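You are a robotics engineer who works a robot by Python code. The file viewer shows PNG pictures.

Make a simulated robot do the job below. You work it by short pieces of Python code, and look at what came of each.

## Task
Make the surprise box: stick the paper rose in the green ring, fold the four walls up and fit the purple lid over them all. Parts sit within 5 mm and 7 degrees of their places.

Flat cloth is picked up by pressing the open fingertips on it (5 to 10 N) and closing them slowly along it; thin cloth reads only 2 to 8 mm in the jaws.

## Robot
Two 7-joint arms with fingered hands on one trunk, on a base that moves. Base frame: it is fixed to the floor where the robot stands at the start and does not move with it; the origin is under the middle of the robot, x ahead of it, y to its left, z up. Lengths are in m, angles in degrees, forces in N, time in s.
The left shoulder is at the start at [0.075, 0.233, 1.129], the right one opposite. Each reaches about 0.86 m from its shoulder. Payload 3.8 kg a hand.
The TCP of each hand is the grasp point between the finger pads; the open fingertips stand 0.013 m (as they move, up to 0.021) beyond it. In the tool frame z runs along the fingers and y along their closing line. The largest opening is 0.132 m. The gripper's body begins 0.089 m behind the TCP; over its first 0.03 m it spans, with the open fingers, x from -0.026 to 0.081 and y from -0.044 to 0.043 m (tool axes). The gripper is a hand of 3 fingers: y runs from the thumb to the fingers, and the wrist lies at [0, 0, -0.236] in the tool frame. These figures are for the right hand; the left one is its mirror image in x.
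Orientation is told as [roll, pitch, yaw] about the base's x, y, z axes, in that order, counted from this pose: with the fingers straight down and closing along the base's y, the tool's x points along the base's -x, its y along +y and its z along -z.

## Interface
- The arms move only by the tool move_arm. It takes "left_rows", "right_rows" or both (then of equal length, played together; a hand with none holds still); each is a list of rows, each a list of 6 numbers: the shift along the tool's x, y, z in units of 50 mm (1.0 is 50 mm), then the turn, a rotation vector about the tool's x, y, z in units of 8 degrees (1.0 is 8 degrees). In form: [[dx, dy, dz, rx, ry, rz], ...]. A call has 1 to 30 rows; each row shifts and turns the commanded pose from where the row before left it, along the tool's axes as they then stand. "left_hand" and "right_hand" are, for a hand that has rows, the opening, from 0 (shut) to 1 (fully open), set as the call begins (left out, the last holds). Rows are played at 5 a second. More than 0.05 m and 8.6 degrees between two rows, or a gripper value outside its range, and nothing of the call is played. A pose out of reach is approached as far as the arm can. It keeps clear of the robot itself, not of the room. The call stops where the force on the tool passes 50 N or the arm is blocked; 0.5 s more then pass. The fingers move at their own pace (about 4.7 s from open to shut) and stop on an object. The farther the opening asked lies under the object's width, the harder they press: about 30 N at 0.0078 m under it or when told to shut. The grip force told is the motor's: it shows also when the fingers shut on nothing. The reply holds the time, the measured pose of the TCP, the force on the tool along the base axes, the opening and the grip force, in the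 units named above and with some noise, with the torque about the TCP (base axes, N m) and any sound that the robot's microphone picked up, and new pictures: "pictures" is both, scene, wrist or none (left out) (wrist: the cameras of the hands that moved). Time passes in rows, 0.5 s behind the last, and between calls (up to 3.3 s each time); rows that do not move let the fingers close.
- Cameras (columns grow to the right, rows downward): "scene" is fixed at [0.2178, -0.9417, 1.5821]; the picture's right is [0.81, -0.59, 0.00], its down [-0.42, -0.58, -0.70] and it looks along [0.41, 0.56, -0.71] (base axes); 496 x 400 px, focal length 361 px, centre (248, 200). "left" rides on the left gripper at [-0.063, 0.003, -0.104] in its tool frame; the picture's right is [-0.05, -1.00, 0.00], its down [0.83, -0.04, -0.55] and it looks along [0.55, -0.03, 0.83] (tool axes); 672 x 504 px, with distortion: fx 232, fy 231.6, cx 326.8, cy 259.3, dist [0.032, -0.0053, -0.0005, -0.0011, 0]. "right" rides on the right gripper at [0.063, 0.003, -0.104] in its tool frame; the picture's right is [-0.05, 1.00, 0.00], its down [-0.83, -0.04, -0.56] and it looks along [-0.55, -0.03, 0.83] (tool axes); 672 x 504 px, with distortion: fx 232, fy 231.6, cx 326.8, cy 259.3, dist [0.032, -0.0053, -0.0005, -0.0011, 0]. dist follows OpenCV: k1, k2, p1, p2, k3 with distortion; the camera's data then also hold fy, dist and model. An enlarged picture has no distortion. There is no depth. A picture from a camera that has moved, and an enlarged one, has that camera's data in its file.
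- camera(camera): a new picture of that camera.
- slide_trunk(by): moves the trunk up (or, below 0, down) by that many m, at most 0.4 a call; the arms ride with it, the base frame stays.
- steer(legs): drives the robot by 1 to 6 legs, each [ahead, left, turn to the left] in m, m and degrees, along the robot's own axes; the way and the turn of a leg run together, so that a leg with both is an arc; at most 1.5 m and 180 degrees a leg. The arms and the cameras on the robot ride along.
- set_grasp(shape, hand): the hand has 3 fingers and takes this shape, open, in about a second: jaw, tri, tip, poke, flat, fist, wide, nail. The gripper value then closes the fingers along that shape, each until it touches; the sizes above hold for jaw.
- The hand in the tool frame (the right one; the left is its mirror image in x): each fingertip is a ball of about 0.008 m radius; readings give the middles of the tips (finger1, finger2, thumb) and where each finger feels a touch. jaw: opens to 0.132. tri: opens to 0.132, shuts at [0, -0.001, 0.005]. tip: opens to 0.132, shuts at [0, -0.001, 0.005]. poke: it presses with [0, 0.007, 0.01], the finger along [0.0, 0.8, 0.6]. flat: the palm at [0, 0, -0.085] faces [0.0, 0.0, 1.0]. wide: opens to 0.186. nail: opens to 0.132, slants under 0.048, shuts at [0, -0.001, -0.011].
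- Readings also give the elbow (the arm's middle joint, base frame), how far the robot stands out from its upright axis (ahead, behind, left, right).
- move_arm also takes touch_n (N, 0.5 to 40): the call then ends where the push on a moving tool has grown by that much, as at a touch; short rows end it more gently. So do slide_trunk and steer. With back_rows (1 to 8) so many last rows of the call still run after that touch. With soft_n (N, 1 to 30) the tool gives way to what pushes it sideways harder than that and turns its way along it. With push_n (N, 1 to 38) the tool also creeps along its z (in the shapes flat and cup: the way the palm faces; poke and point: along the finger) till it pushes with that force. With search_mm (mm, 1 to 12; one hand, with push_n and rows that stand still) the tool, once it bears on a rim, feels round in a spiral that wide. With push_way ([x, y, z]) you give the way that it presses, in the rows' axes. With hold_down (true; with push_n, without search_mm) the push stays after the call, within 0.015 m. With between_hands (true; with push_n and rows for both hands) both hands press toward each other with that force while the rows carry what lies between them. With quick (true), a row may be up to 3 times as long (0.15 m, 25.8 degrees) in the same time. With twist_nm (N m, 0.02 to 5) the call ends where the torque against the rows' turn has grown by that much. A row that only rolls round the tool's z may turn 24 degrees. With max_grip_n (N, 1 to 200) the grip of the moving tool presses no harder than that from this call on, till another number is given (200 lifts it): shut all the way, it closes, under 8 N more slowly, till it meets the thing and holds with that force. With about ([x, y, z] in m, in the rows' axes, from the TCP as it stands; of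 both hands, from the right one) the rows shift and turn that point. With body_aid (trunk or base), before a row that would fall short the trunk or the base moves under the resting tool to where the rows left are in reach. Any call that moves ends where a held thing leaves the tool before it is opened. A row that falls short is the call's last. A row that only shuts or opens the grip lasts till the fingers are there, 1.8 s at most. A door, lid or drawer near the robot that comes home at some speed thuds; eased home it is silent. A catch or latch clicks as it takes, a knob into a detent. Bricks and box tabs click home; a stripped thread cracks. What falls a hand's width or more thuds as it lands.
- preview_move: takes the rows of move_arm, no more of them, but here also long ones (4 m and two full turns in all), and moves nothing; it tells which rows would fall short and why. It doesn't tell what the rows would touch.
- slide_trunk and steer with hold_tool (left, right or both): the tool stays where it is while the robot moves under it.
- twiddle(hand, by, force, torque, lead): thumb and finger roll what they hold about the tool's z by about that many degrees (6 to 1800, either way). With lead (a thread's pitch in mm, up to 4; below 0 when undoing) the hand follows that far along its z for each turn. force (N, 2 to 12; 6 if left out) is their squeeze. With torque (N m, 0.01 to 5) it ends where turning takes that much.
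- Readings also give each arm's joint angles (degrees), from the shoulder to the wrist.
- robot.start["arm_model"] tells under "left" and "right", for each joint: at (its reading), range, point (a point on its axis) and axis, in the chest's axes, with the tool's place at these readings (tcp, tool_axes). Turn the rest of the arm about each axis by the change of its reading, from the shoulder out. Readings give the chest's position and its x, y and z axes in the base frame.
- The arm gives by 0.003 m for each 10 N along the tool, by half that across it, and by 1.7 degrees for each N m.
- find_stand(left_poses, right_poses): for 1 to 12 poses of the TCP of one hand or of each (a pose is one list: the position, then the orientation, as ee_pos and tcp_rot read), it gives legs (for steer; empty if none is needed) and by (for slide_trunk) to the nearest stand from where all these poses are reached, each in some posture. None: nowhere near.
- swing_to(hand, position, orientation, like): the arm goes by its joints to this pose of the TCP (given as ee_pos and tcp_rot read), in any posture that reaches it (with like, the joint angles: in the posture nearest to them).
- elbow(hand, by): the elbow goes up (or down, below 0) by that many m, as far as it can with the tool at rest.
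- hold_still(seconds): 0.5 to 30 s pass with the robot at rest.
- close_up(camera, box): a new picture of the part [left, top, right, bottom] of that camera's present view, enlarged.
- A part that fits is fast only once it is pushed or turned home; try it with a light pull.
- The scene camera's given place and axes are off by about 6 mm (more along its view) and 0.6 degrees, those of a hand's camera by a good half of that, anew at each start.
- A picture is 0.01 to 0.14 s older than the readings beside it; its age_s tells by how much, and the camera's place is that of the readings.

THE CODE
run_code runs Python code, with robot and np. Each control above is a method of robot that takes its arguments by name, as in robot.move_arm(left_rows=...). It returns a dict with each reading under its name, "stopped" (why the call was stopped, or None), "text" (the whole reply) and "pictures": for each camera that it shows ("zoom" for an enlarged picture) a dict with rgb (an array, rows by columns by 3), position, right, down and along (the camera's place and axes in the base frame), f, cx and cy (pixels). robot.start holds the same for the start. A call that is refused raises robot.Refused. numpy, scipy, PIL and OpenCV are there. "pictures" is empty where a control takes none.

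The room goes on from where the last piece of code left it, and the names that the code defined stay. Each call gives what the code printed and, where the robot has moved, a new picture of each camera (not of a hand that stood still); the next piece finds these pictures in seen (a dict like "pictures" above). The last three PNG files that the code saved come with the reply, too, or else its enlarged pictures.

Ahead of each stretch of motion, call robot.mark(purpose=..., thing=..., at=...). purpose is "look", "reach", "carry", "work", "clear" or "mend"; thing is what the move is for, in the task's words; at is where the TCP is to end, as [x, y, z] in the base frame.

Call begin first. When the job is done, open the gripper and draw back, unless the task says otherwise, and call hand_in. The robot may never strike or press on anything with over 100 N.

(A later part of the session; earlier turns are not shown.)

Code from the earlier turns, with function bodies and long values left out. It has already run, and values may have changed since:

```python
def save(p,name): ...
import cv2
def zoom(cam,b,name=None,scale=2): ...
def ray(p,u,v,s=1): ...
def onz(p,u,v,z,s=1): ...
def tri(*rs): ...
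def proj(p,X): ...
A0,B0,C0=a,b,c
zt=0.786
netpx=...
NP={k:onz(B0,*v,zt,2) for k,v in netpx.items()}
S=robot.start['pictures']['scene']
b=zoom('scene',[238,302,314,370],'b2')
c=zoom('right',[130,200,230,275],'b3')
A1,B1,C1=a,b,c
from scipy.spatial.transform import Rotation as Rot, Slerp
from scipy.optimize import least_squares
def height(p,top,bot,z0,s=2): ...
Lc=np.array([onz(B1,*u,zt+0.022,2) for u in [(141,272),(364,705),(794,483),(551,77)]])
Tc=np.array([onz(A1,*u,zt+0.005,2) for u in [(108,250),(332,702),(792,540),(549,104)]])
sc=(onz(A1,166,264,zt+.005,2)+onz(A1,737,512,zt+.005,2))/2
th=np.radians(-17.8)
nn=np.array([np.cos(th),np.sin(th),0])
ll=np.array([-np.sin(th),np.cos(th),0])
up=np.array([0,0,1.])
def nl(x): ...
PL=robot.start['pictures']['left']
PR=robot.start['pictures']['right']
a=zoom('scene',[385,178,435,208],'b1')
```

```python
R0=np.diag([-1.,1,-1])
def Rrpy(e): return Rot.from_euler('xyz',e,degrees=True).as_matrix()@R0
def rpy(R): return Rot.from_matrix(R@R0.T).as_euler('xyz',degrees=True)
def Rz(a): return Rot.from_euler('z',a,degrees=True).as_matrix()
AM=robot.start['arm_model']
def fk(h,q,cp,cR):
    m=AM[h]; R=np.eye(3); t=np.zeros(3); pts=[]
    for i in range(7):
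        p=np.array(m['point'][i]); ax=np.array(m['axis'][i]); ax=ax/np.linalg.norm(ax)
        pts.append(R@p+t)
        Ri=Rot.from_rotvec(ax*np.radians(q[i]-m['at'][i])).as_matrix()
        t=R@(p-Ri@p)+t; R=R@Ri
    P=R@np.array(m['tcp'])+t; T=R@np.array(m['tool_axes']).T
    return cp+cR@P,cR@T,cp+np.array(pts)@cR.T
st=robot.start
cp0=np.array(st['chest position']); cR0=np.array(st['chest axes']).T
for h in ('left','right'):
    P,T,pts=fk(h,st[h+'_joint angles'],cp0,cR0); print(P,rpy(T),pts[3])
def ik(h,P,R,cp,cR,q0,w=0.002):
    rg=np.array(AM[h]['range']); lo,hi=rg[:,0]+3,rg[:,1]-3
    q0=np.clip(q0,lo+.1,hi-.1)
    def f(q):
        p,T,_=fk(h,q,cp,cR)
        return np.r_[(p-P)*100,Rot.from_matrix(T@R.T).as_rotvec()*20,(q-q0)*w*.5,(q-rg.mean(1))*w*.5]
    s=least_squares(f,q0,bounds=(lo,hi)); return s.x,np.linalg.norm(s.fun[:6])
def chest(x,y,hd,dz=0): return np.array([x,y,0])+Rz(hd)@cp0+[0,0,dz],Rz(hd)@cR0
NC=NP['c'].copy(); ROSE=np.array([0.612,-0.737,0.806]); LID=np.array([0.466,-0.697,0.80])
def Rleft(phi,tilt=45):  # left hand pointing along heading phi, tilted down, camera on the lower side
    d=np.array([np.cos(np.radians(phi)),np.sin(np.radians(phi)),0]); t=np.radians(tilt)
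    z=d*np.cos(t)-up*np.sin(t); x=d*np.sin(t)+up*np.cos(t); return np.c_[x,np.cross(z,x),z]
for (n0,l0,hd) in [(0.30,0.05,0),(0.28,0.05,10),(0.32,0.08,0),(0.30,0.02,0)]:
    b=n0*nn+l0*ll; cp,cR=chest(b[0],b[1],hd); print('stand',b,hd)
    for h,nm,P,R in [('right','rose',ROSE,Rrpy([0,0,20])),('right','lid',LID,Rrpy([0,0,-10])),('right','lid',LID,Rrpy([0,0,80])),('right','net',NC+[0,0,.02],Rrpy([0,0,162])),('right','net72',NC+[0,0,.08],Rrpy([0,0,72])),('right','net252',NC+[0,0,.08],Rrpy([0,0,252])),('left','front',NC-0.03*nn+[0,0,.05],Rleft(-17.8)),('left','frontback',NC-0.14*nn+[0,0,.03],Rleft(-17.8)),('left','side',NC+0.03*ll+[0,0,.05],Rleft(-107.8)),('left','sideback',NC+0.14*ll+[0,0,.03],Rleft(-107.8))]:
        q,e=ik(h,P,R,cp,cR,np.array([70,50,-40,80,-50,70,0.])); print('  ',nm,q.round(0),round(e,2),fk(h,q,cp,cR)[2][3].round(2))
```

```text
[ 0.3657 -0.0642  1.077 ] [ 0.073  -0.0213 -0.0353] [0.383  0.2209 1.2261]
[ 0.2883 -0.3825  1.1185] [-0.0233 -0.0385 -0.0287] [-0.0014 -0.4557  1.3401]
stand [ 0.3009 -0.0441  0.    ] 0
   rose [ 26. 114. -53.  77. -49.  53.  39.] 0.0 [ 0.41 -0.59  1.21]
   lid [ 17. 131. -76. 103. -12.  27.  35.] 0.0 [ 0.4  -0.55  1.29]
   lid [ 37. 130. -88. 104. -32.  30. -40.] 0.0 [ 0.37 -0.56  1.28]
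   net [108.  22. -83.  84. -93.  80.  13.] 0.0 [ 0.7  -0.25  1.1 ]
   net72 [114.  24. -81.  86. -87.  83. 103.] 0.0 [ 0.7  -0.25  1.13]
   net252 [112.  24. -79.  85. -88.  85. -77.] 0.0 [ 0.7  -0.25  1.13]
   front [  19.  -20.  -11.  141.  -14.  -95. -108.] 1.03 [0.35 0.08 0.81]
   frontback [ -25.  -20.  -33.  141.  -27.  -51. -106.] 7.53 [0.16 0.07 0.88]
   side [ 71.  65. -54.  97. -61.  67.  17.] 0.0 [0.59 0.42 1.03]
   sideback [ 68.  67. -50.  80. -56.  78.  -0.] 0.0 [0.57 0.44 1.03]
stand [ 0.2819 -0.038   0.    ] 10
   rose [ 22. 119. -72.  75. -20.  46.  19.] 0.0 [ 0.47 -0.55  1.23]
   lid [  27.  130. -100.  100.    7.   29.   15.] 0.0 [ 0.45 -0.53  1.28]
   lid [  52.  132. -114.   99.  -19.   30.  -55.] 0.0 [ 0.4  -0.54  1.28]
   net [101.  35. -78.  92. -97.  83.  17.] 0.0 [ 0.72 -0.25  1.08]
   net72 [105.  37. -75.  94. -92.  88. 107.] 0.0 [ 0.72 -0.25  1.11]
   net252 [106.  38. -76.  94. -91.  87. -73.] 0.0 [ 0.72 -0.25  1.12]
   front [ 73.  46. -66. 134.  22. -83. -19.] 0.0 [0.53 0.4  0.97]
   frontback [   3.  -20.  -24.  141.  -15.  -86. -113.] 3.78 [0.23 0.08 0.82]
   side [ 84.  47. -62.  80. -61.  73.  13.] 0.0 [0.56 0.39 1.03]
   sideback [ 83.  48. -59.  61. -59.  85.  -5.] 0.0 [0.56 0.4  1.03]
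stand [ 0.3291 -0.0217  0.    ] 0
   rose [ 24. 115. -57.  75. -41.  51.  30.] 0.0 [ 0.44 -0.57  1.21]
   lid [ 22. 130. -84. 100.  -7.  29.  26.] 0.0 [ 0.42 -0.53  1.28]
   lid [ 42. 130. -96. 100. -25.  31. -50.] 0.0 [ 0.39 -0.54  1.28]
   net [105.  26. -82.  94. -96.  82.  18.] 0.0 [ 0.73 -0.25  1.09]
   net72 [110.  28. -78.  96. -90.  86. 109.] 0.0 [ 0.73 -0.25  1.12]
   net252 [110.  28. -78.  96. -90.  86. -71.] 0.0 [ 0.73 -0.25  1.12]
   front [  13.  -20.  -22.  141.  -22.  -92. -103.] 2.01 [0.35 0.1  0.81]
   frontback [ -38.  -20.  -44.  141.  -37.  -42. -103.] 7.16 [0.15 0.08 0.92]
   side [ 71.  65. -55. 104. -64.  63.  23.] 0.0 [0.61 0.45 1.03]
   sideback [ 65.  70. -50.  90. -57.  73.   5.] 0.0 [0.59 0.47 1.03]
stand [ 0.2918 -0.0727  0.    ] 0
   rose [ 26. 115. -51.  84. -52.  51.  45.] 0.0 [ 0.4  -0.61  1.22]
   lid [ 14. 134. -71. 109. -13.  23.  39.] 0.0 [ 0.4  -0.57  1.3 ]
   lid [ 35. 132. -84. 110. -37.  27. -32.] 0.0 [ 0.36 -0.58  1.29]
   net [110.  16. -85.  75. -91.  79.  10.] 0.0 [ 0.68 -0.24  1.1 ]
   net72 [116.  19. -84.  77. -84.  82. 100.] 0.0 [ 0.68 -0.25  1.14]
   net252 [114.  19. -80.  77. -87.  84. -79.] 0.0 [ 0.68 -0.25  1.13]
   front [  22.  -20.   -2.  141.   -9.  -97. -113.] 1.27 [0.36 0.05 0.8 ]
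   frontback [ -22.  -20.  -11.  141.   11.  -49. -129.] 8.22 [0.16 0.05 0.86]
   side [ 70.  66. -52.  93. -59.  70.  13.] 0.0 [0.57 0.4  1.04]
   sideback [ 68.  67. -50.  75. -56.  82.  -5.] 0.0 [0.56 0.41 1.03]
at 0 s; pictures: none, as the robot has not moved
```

```python
from scipy.interpolate import CubicSpline, PchipInterpolator
last=robot.start
def pose(h,r=None):
    r=r or last; return np.array(r[h+'_ee_pos']),Rrpy(r[h+'_tcp_rot'])
def show(r,hs=('left','right')):
    print('t',r.get('t'),'stopped',r['stopped'])
    for h in hs: print(' ',h,r[h+'_ee_pos'],r[h+'_tcp_rot'],'F',r[h+'_wrist_force'],'M',r[h+'_moment'],'w',r[h+'_width'],'g',r[h+'_gripper_force'])
    ex={k:v for k,v in r.items() if k not in robot.start}
    if ex: print('  extra',ex)
def path(start,wps,n=None,v=0.04,w=7.0,ease=True):
    Ps=[start[0]]+[np.array(p[0],float) for p in wps]; Rs=[start[1]]+[p[1] for p in wps]
    c=[0]
    for i in range(len(wps)):
        a=np.degrees(Rot.from_matrix(Rs[i].T@Rs[i+1]).magnitude())
        c.append(c[-1]+max(np.linalg.norm(Ps[i+1]-Ps[i])/v,a/w,1e-3))
    c=np.array(c)
    if n is None: n=int(np.ceil(c[-1]))+(2 if ease else 0)
    wt=np.ones(n)
    if ease and n>=4: wt[[0,-1]]=0.35; wt[[1,-2]]=0.75
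    s=np.minimum(np.cumsum(wt)/wt.sum()*c[-1],c[-1])
    P=PchipInterpolator(c,np.array(Ps))(s); R=Slerp(c,Rot.from_matrix(np.array(Rs)))(s).as_matrix()
    return list(zip(P,R))
def torows(start,ps):
    rows=[];P,R=start
    for p,r in ps:
        rows.append([float(x) for x in np.r_[R.T@(p-P)/0.05,np.degrees(Rot.from_matrix(R.T@r).as_rotvec())/8]]);P,R=p,r
    return rows
def plan(left=None,right=None,n=None,v=0.04,w=7.0,still=0,ease=True):
    W={h:x for h,x in (('left',left),('right',right)) if x is not None}
    if n is None: n=max(len(path(pose(h),x,None,v,w,ease)) for h,x in W.items())
    return {h+'_rows':torows(pose(h),path(pose(h),x,n,v,w,ease))+[[0]*6]*still for h,x in W.items()}
def mv(**kw):
    global last
    r=robot.move_arm(**kw); last=r; show(r,[h for h in ('left','right') if h+'_rows' in kw]); return r
robot.mark(purpose='reach',thing='paper rose',at=[0.612,-0.737,0.808])
last=robot.steer(legs=[[0.31,-0.035,0]]); print(last['text'])
```

```text
t: 2.5
left_ee_pos: [0.6769, -0.0994, 1.076]
left_tcp_rot: [0.0, -0.1, -0.1]
left_wrist_force: [0.0, 0.2, 0.3]
left_moment: [0.04, 0.02, -0.06]
left_width: 0.1322
left_gripper_force: 0.2
left_shape: jaw
left_fingertips: [[-0.012, 0.0743, 0.0051], [0.0122, 0.0737, 0.0045], [-0.0005, -0.0749, 0.0039]]
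left_joint angles: [126.1, 30.4, -58.9, 97.0, -71.4, 105.3, 9.1]
left_elbow: [0.693, 0.1832, 1.224]
right_ee_pos: [0.5979, -0.419, 1.1168]
right_tcp_rot: [0.0, 0.0, -0.1]
right_wrist_force: [0.7, 0.8, -0.3]
right_moment: [0.01, 0.03, 0.02]
right_width: 0.1318
right_gripper_force: 0.1
right_shape: jaw
right_fingertips: [[0.0124, 0.0736, 0.0049], [-0.0125, 0.0745, 0.0045], [0.0004, -0.075, 0.0039]]
right_joint angles: [60.8, 145.0, -23.2, 120.5, -39.1, 88.4, 107.8]
right_elbow: [0.3082, -0.4901, 1.3395]
trunk travel left (down, up): [-0.412, 0.07]
robot x, y, heading: [0.3083, -0.0373, -0.2]
stands out: [0.454, 0.28, 0.305, 0.532]
chest position: [0.3399, -0.0358, 1.1127]
chest axes: [[0.926, -0.0015, -0.3776], [0.0016, 1.0, 0.0001], [0.3776, -0.0007, 0.926]]
at 2 s; pictures: scene, right, left
```

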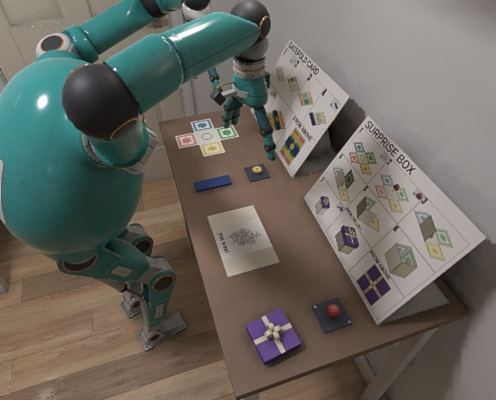

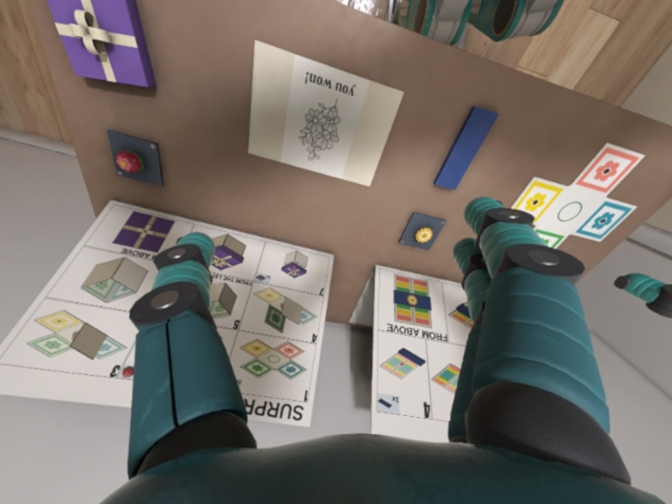

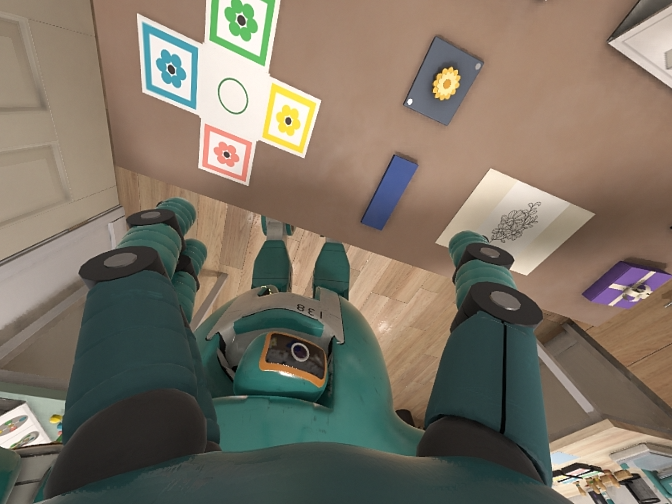

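```python
V1=dict(seen); r1=last
ZL1=zoom('left',[130,0,340,190],'b1');ZR1=zoom('right',[500,135,655,255],'b2');ZR2=zoom('right',[40,0,220,195],'b3')
```

```text
at 2 s; pictures: b1.png, b2.png, b3.png
```

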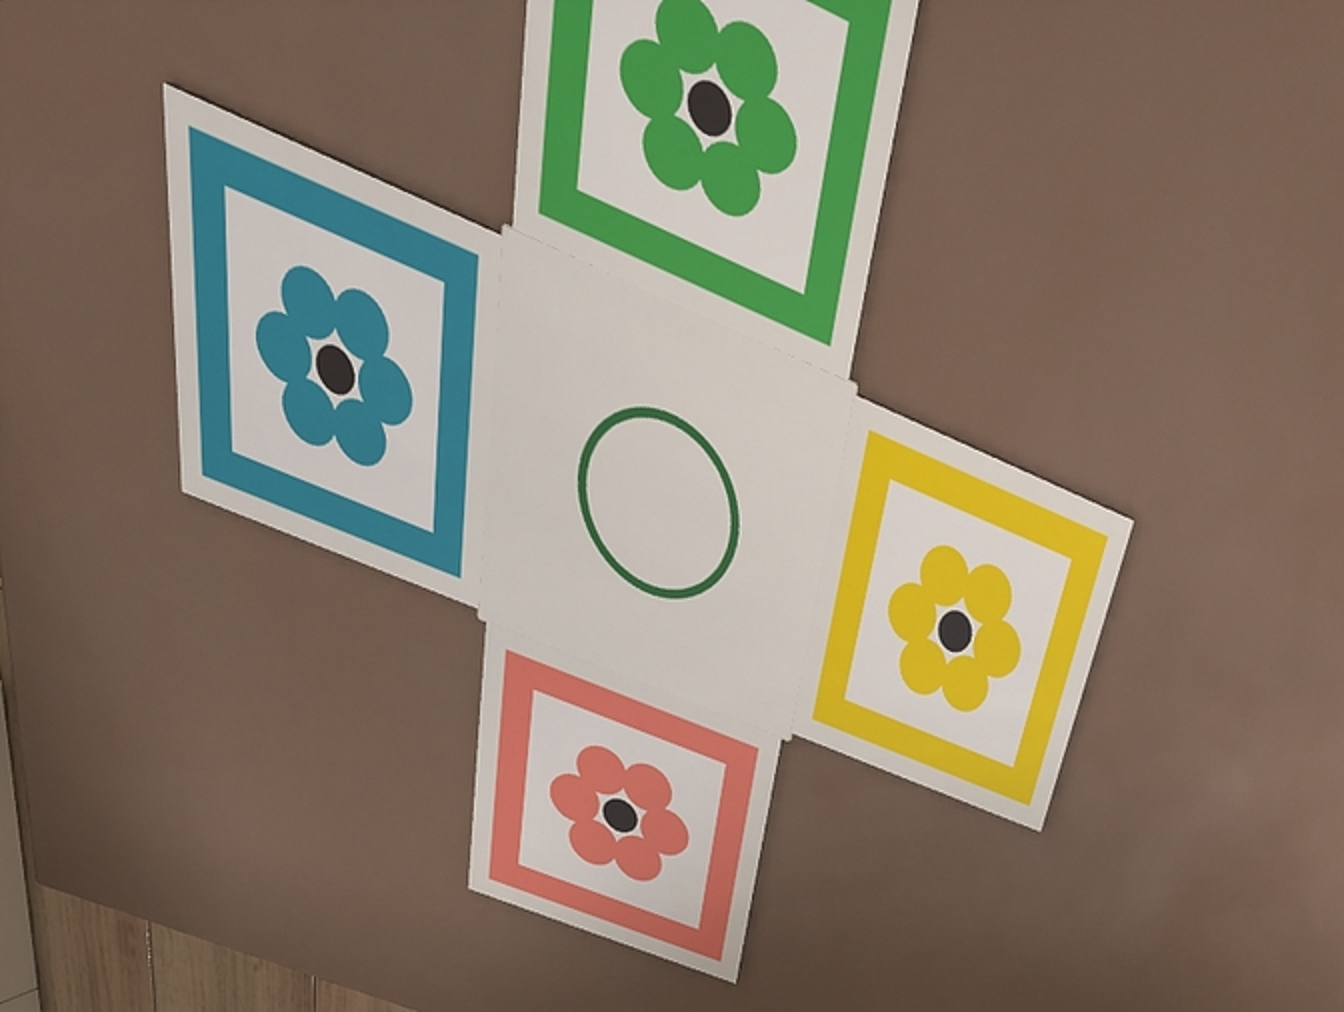

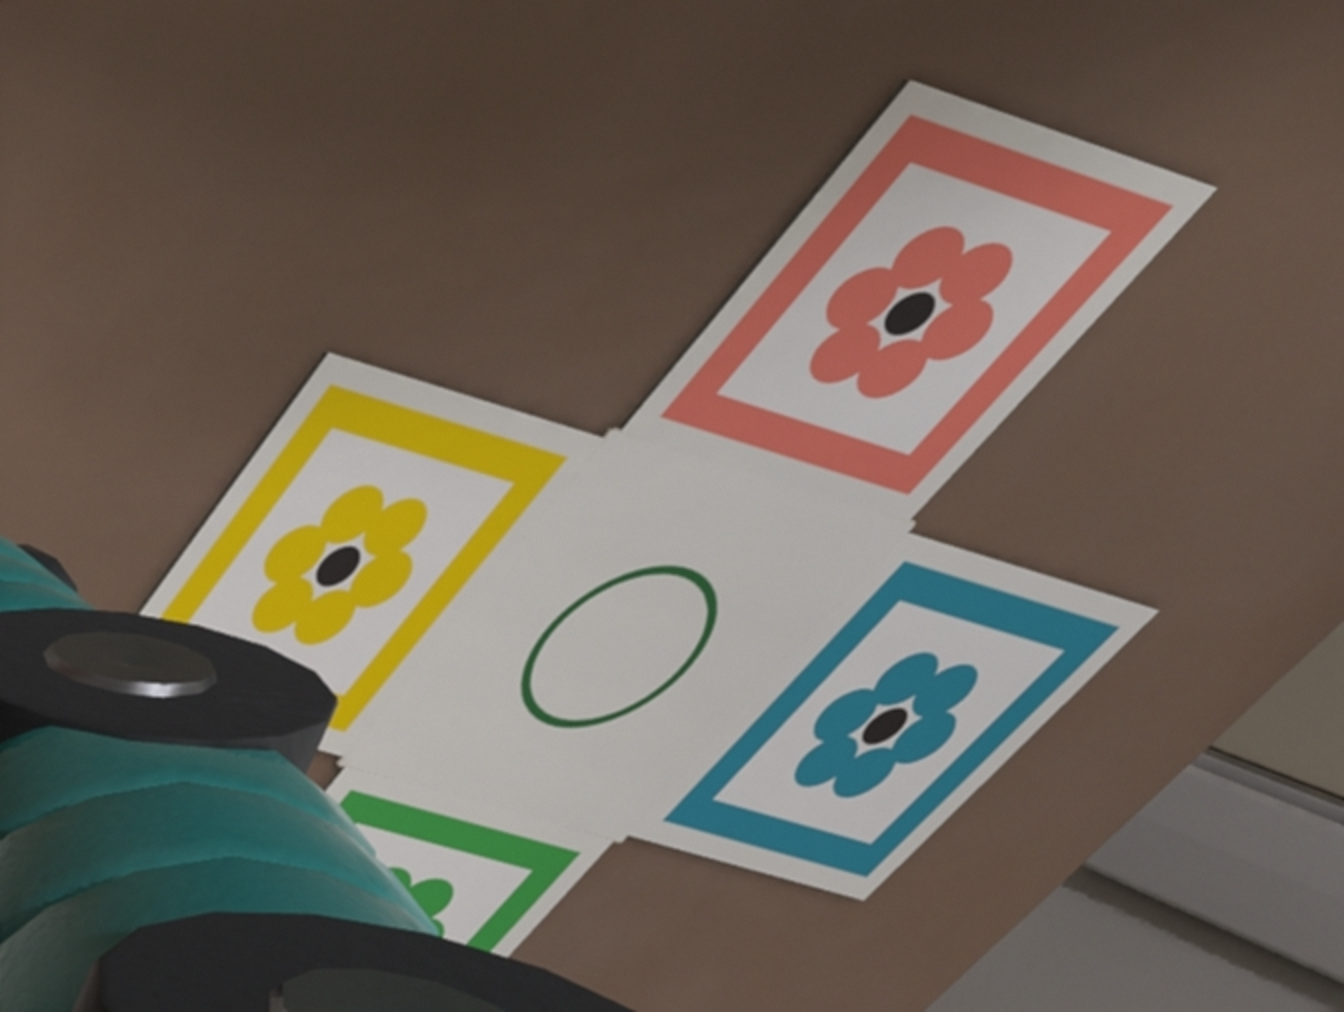

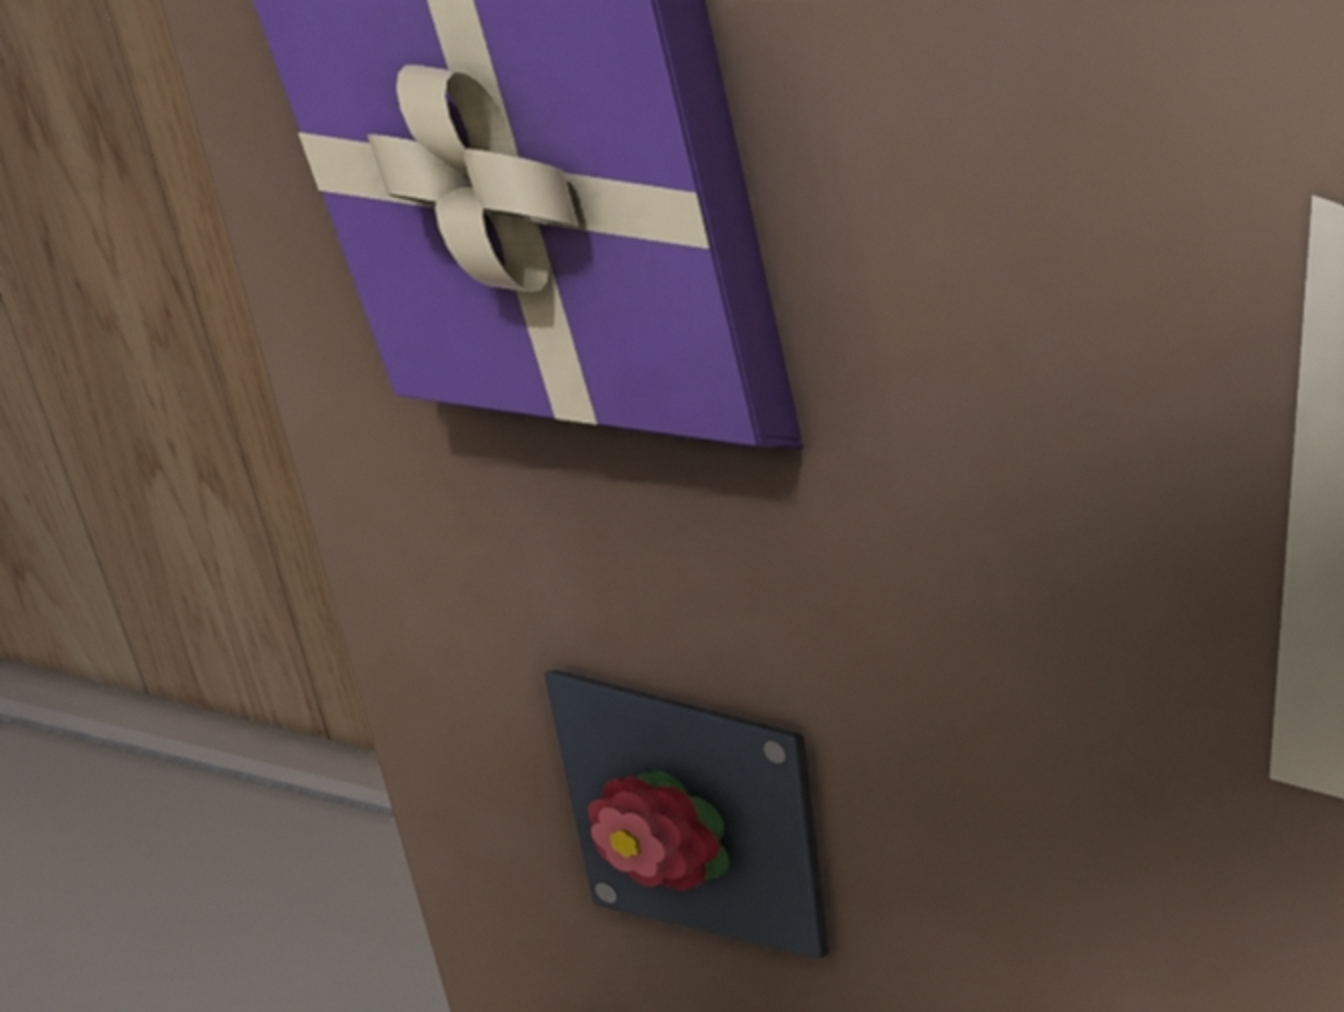

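```python
OBS=[]  # (cam, view id, picture, {name:(u,v)}) pixel coords at scale 2
def add(cam,vid,p,d,s=2): OBS.append((cam,vid,{k:v for k,v in p.items() if k!='rgb'},{k:((np.array(v,float)+.5)/s-.5) for k,v in d.items()}))
add('right',0,A0,dict(ca=(169,168),cb=(672,280),cc=(571,507),cd=(129,423),y2=(1078,590),y1=(1163,487),ts1=(851,611),ts2=(704,663)))
add('scene',0,C0,dict(ca=(455,724),cb=(338,379),cc=(600,316),cd=(752,640),ts1=(557,105),ts2=(687,147)))
add('scene',0,B0,dict({k:v for k,v in netpx.items() if k[0] in 'rygb'},fr=(204,461),fy=(553,572),fg=(754,353),fb=(417,253)))
add('scene',0,A1,dict(s1=(166,264),s2=(737,512),rose=(481,287)))
add('scene',0,B1,dict(l0=(141,272),l1=(364,705),l2=(794,483),l3=(551,77),lb1=(361,750),lb0=(143,325)))
add('right',0,C1,dict(l1=(217,390),lb1=(313,327),lb0=(932,393)))
add('left',1,ZL1,dict(b1=(164,83),b2=(182,491),r1=(469,888),r2=(736,983),y1=(1041,831),y2=(1133,521),fr=(620,815),fy=(955,631),fg=(709,108),fb=(335,369)))
add('right',1,ZR1,dict(r2=(910,80),r1=(1217,188),b2=(1159,610),b1=(863,900),y1=(329,352),fr=(909,313),fy=(338,566),fb=(885,726)))
add('right',1,ZR2,dict(s1=(774,752),s2=(605,893),rose=(623,844),l2=(396,395),l3=(755,445),ca=(1312,195),cd=(1270,778)))
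def bundle(verbose=True,fix={}):
    names=sorted({k for o in OBS for k in o[3]}); cnt={k:len({(o[0],o[1]) for o in OBS if k in o[3]}) for k in names}
    flat=[k for k in names if k in 'ca cb cc cd r1 r2 y1 y2 g1 g2 b1 b2 fr fy fg fb lb0 lb1'.split()]
    names=[k for k in names if cnt[k]>1 or k in flat]
    X0=[]
    for k in names:
        rs=[ray(o[2],*o[3][k]) for o in OBS if k in o[3]]
        X0.append(tri(*rs)[0] if cnt[k]>1 else rs[0][0]+rs[0][1]*(zt-rs[0][0][2])/rs[0][1][2])
    cams=['scene','left','right']; views=sorted({(o[0],o[1]) for o in OBS if o[0]!='scene'})
    def f(x):
        C=x[:18].reshape(3,6); V=x[18:18+6*len(views)].reshape(-1,6); X=x[18+6*len(views):-1].reshape(-1,3); res=[]
        for cam,vid,p,d in OBS:
            c=C[cams.index(cam)]+(V[views.index((cam,vid))] if cam!='scene' else 0)
            ks=[k for k in d if k in names]
            if not ks: continue
            q=corr(p,c); res.append(((proj(q,X[[names.index(k) for k in ks]])-np.array([d[k] for k in ks]))/0.7).ravel())
        res.append((C/np.array([[.005,.005,.008,.008,.008,.008]]+[[.003]*3+[.005]*3]*2)).ravel())
        res.append((V/np.array([.0006]*3+[.0015]*3)).ravel())
        res.append(np.array([(X[names.index(k),2]-x[-1]+(0.001 if k[:2]=='lb' else 0))/.0005 for k in flat]))
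        for k,(v,s) in fix.items(): res.append(np.atleast_1d(((x[-1] if k=='z' else X[names.index(k)])-v)/s))
        return np.concatenate(res)
    s=least_squares(f,np.r_[np.zeros(18+6*len(views)),np.ravel(X0),zt],loss='soft_l1',x_scale=0.001)
    global CAL,PT
    CAL=dict(zip(cams,s.x[:18].reshape(3,6))); PT=dict(zip(names,s.x[18+6*len(views):-1].reshape(-1,3)))
    if verbose: print('rms',np.sqrt(np.mean(s.fun**2)),'max',abs(s.fun).max(),'z',s.x[-1]); print(CAL)
def corr(p,c):
    M=np.c_[p['right'],p['down'],p['along']]; q=dict(p); q['position']=np.array(p['position'])+M@c[:3]
    M=M@Rot.from_rotvec(c[3:]).as_matrix(); q['right'],q['down'],q['along']=M.T; return q
bundle()
for k in PT: print(k,PT[k])
print('net',np.mean([PT[k] for k in ('fr','fy','fg','fb')],0),'tray',(PT['s1']+PT['s2'])/2)
Rr=Rrpy([0,0,-17.8+60])
kw=plan(right=[(PT['rose']+[0,0,0.07],Rr)]); print(len(kw['right_rows'])); print(robot.preview_move(**kw)['text'])
```

```text
rms 0.36574793764271946 max 1.875497239605498 z 0.7996839490584442
{'scene': array([-0.0047, -0.0031, -0.0008, -0.0034, -0.0021,  0.0004]), 'left': array([-0.0014,  0.0011,  0.0008, -0.0007, -0.0027,  0.003 ]), 'right': array([-0.0035,  0.0016,  0.0021,  0.0016, -0.001 ,  0.0003])}
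b1 [0.8064 0.1207 0.7998]
b2 [0.734  0.1441 0.7997]
ca [ 0.4651 -0.5089  0.7998]
cb [ 0.5311 -0.3053  0.7998]
cc [ 0.6647 -0.3485  0.7997]
cd [ 0.5986 -0.5521  0.7999]
fb [0.7595 0.0995 0.7997]
fg [0.8079 0.0054 0.7997]
fr [0.665  0.0512 0.7995]
fy [ 0.7133 -0.043   0.7997]
g1 [ 0.8296 -0.0414  0.7997]
g2 [0.8528 0.0306 0.7997]
l1 [ 0.4064 -0.7325  0.8202]
l2 [ 0.4934 -0.748   0.8204]
l3 [ 0.5088 -0.6609  0.8205]
lb0 [ 0.422  -0.6458  0.7985]
lb1 [ 0.4068 -0.7325  0.7985]
r1 [0.6436 0.0978 0.7997]
r2 [0.6201 0.0256 0.7996]
rose [ 0.6007 -0.7362  0.8342]
s1 [ 0.5821 -0.6997  0.8056]
s2 [ 0.6194 -0.773   0.8059]
ts1 [ 0.7413 -0.2051  0.8059]
ts2 [ 0.7786 -0.2781  0.8064]
y1 [ 0.6663 -0.0646  0.7997]
y2 [ 0.7389 -0.0879  0.7997]
net [0.7364 0.0283 0.7997] tray [ 0.6008 -0.7363  0.8058]
12
every row is in reach
right fingertips at the last pose, as now bent (base frame): [[0.542, -0.689, 0.901], [0.56, -0.673, 0.901], [0.651, -0.791, 0.902]]
at 2 s; pictures: scene
```

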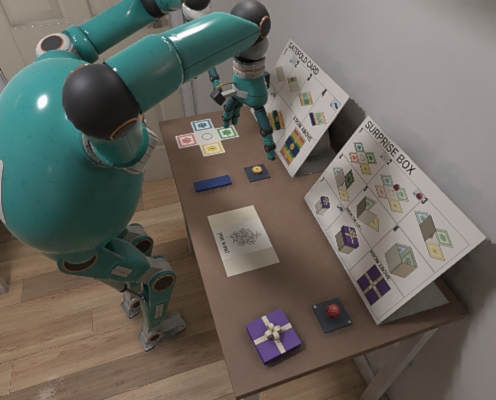

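```python
zt=0.7995
NC=np.mean([PT[k] for k in ('fr','fy','fg','fb')],0); print(nl(NC),np.degrees(np.arctan2(*(PT['fg']-PT['fr'])[1::-1])),np.degrees(np.arctan2(*(PT['fb']-PT['fy'])[1::-1])))
Sc=corr(S,CAL['scene'])
print('door',[nl(onz(Sc,*u,0)) for u in [(32,208),(172,177)]])
print('table',[nl(onz(Sc,*u,zt)) for u in [(160,122),(237,397),(250,106),(293,178)]])
print('wall w',np.linalg.norm(PT['r1']-PT['r2']),'span',np.linalg.norm(PT['r1']+PT['r2']-PT['g1']-PT['g2'])/2)
q=corr(ZL1,CAL['left']); K=np.array([onz(q,*u,0.7997,2) for u in [(503,224),(858,383),(790,742),(478,618)]]); print([np.linalg.norm(K[i]-K[i-1]) for i in range(4)],K.mean(0))
RL=Rleft(-107.8,45)
Lready=NC+0.17*ll+[0,0,0.07]
kw=plan(right=[(PT['rose']+[0,0,0.06],Rr)],left=[(Lready,RL)],w=7.5); print(len(kw['right_rows'])); print(robot.preview_move(**kw)['text'])
```

```text
[0.6925 0.252  0.7997] -17.748734958064816 72.04701408654444
door [array([-0.2721,  0.9833,  0.    ]), array([ 0.5733,  0.9903, -0.    ])]
table [array([0.5441, 0.4005, 0.7995]), array([ 0.5387, -0.6122,  0.7995]), array([0.9082, 0.3985, 0.7995]), array([ 0.9007, -0.0556,  0.7995])]
wall w 0.07592936533500395 span 0.21984157161495704
[np.float64(0.08037042943370871), np.float64(0.0803364472008791), np.float64(0.08097883135346697), np.float64(0.08032012127986152)] [0.7364 0.028  0.7997]
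14
every row is in reach
left fingertips at the last pose, as now bent (base frame): [[0.718, 0.216, 0.858], [0.713, 0.2, 0.875], [0.858, 0.163, 0.867]]
right fingertips at the last pose, as now bent (base frame): [[0.542, -0.69, 0.891], [0.56, -0.673, 0.891], [0.651, -0.792, 0.892]]
at 2 s; pictures: scene
```

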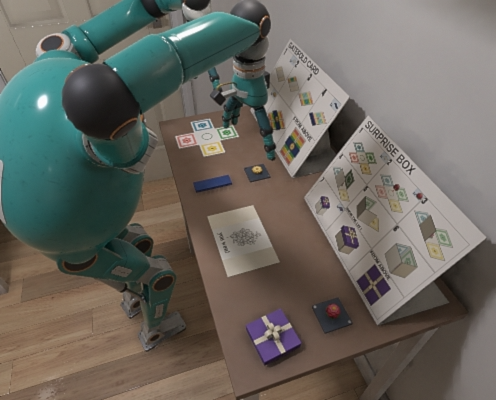

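```python
robot.mark(purpose='reach',thing='paper rose',at=[0.601,-0.736,0.822])
r=mv(**kw,right_hand=0.45); print(r['right_fingertips'],r['left_joint angles'],r['right_joint angles'])
```

```text
t 5.7 stopped None
  left [0.7864, 0.1887, 0.869] [-0.2, 44.8, 72.0] F [-0.8, -0.1, -0.9] M [-0.01, 0.01, -0.01] w 0.1322 g 0.0
  right [0.6008, -0.736, 0.8965] [-0.2, -0.2, 42.2] F [-0.1, -0.1, -0.3] M [-0.01, 0.01, 0.0] w 0.0593 g 0.1
  extra {"left joints allow a turn about the tool's z of": [180.0, -180.0], "right joints allow a turn about the tool's z of": [160.0, -190.0]}
[[0.0119, 0.0367, 0.0056], [-0.0117, 0.0365, 0.0054], [0.0004, -0.0386, 0.0037]] [71.5, 75.6, -53.0, 88.7, -50.6, 77.2, 3.2] [75.5, 122.6, -88.1, 80.4, -57.6, 66.8, 17.7]
at 6 s; pictures: scene, right, left
```

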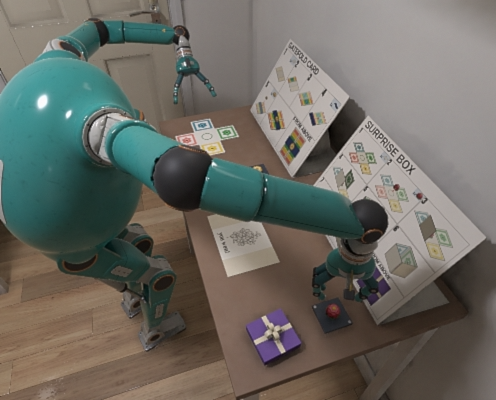

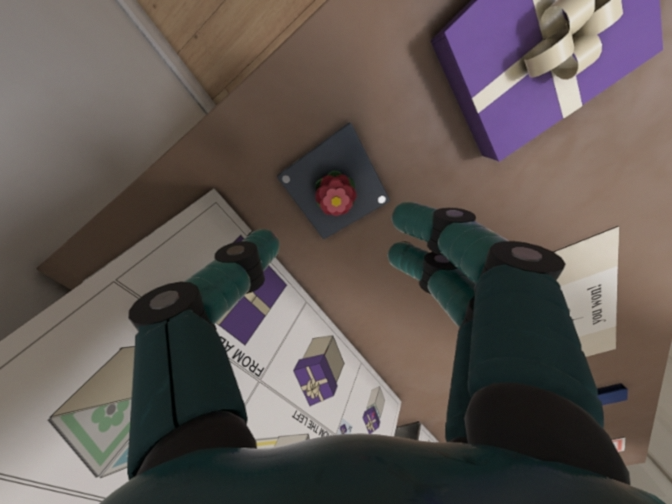

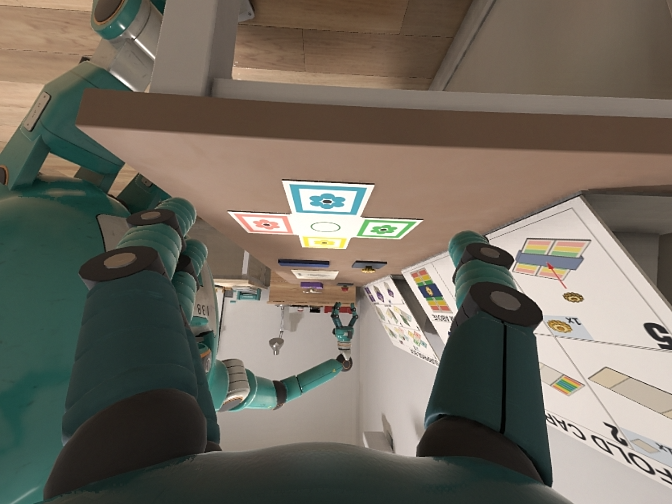

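```python
V2=dict(seen); r2=last
ZR3=zoom('right',[260,110,480,290],'b1');ZL2=zoom('left',[215,150,435,300],'b2');ZS3=zoom('scene',[295,225,405,340],'b3')
```

```text
at 6 s; pictures: b1.png, b2.png, b3.png
```

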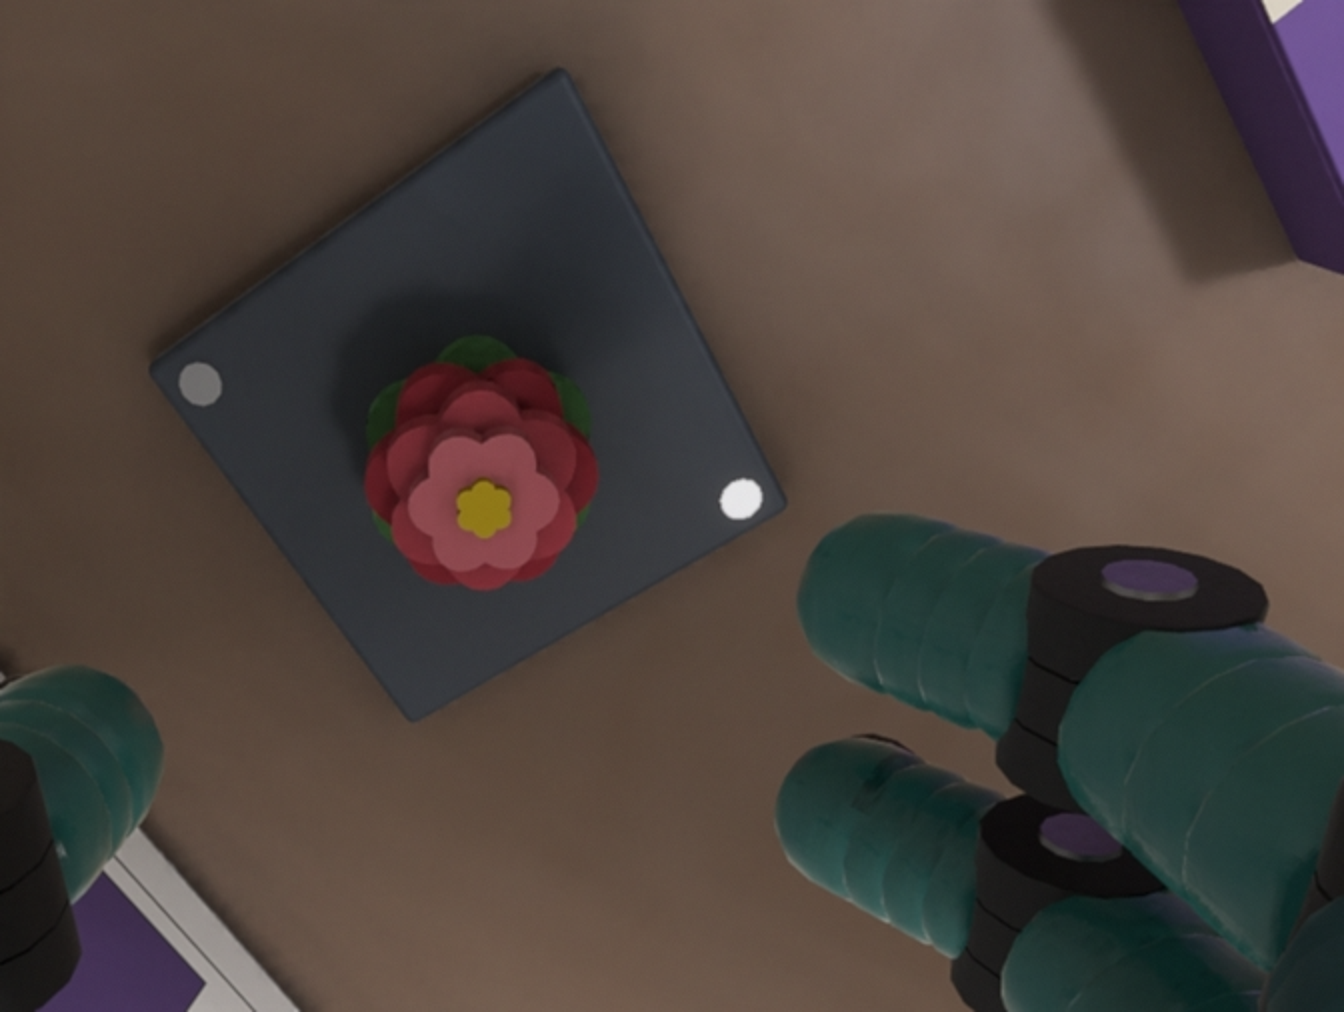

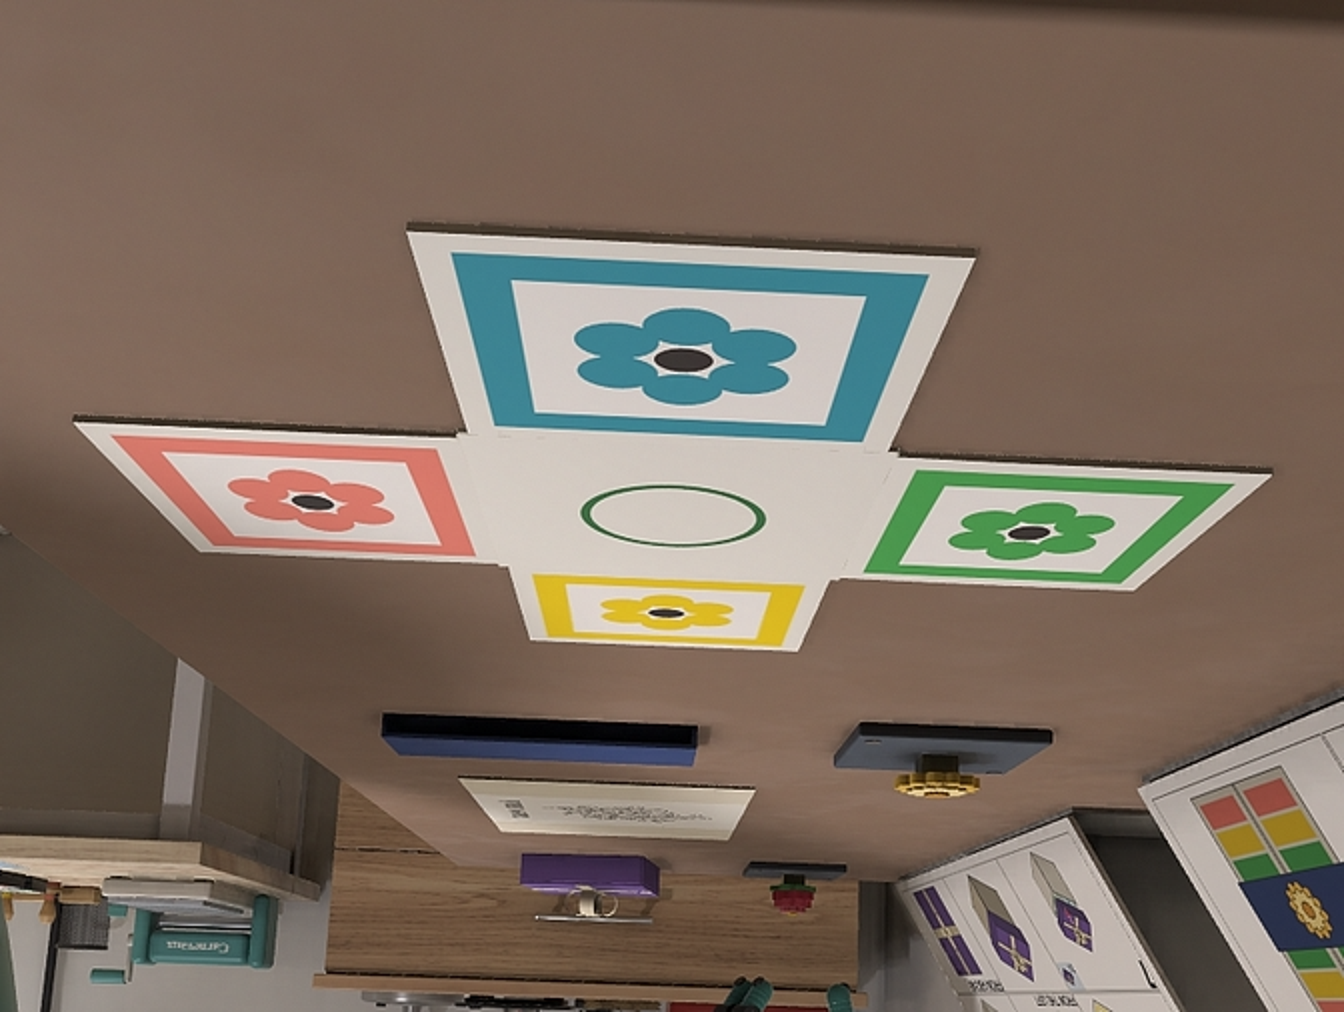

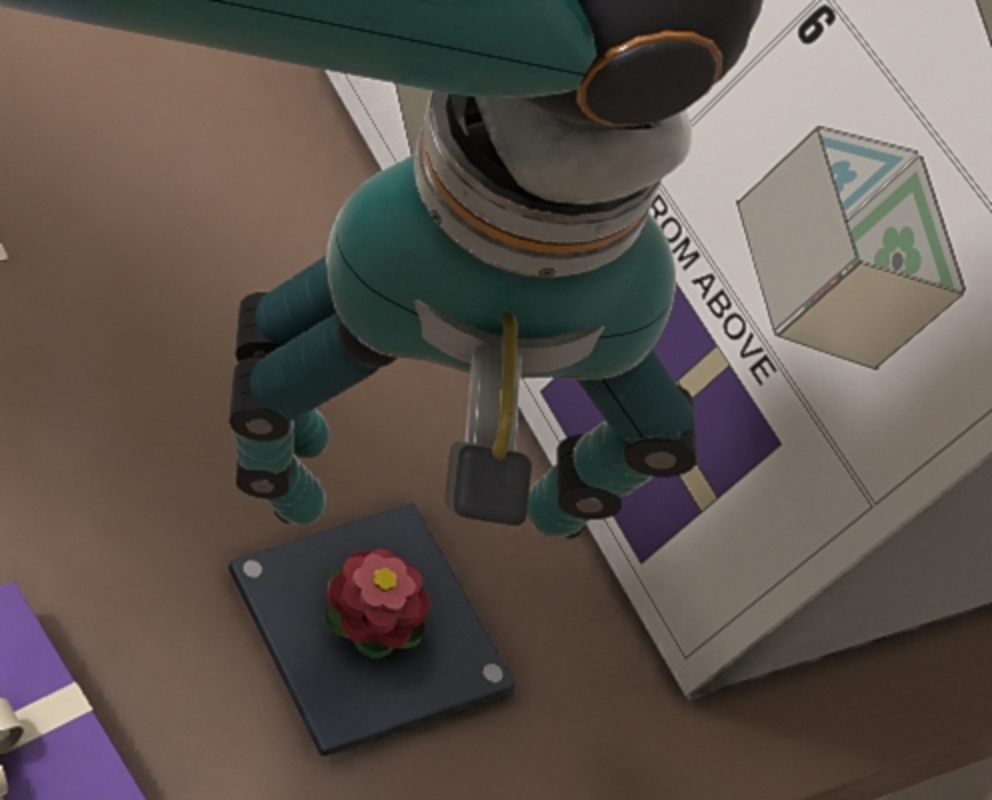

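```python
add('right',2,ZR3,dict(s1=(741,499),s2=(200,384),rose=(484,511)))
add('left',2,ZL2,dict(b2=(406,231),b1=(976,258),r1=(72,421),r2=(202,551),y1=(531,639),y2=(798,651),g1=(1135,590),g2=(1273,474),fb=(683,360),fr=(313,502),fy=(666,613),fg=(1029,533)))
bundle()
for k in ('rose','s1','s2'): print(k,PT[k])
NC=np.mean([PT[k] for k in ('fr','fy','fg','fb')],0); print('net',NC,'tray',(PT['s1']+PT['s2'])/2)
def tool_on_x(h,p,u,v,x,r=None,s=1):
    P,R=pose(h,r); o,d=ray(corr(p,CAL[h]),u,v,s); o=R.T@(o-P); d=R.T@d; return o+d*(x-o[0])/d[0]
print('knuckles R',tool_on_x('right',V2['right'],527,255,0.022),tool_on_x('right',V2['right'],455,213,0.021),tool_on_x('right',V2['right'],163,299,0.011),tool_on_x('right',V2['right'],236,250,0.01))
print('knuckles L',tool_on_x('left',V2['left'],119,260,-0.022),tool_on_x('left',V2['left'],151,215,-0.021),tool_on_x('left',V2['left'],505,300,-0.011),tool_on_x('left',V2['left'],485,252,-0.01))
P,R=pose('right'); print(proj(corr(ZR3,CAL['right']),P+np.array(last['right_fingertips'])@R.T)*2)
a=zoom('left',[325,275,365,305],'b1'); b=zoom('right',[420,0,672,190],'b2'); ZR4=b; ZL3=a
print(proj(corr(a,CAL['left']),[PT['rose'],(PT['s1']+PT['s2'])/2])*2)
```

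```text
rms 0.4100153416221871 max 1.867930568332018 z 0.800396408449663
{'scene': array([-0.005 , -0.0014, -0.0019, -0.0023, -0.0036,  0.0014]), 'left': array([ 0.001 ,  0.0017,  0.0021, -0.0023, -0.0087, -0.0005]), 'right': array([-0.0045,  0.001 ,  0.0001,  0.0031,  0.    ,  0.0012])}
rose [ 0.5984 -0.7362  0.8345]
s1 [ 0.5798 -0.6998  0.8058]
s2 [ 0.617  -0.7728  0.8061]
net [0.7342 0.0288 0.8005] tray [ 0.5984 -0.7363  0.8059]
knuckles R [ 0.022   0.0534 -0.0456] [ 0.021   0.0492 -0.0112] [ 0.011  -0.0581 -0.0457] [ 0.01   -0.0449 -0.0144]
knuckles L [-0.022   0.0581 -0.0514] [-0.021   0.0697 -0.0196] [-0.011  -0.0555 -0.0492] [-0.01   -0.0672 -0.0179]
[[896.1319 606.8484]
 [860.4844 830.8217]
 [ 74.3782 768.8885]]
[[671.0306 563.8364]
 [675.3392 361.9773]]
at 6 s; pictures: b1.png, b2.png
```

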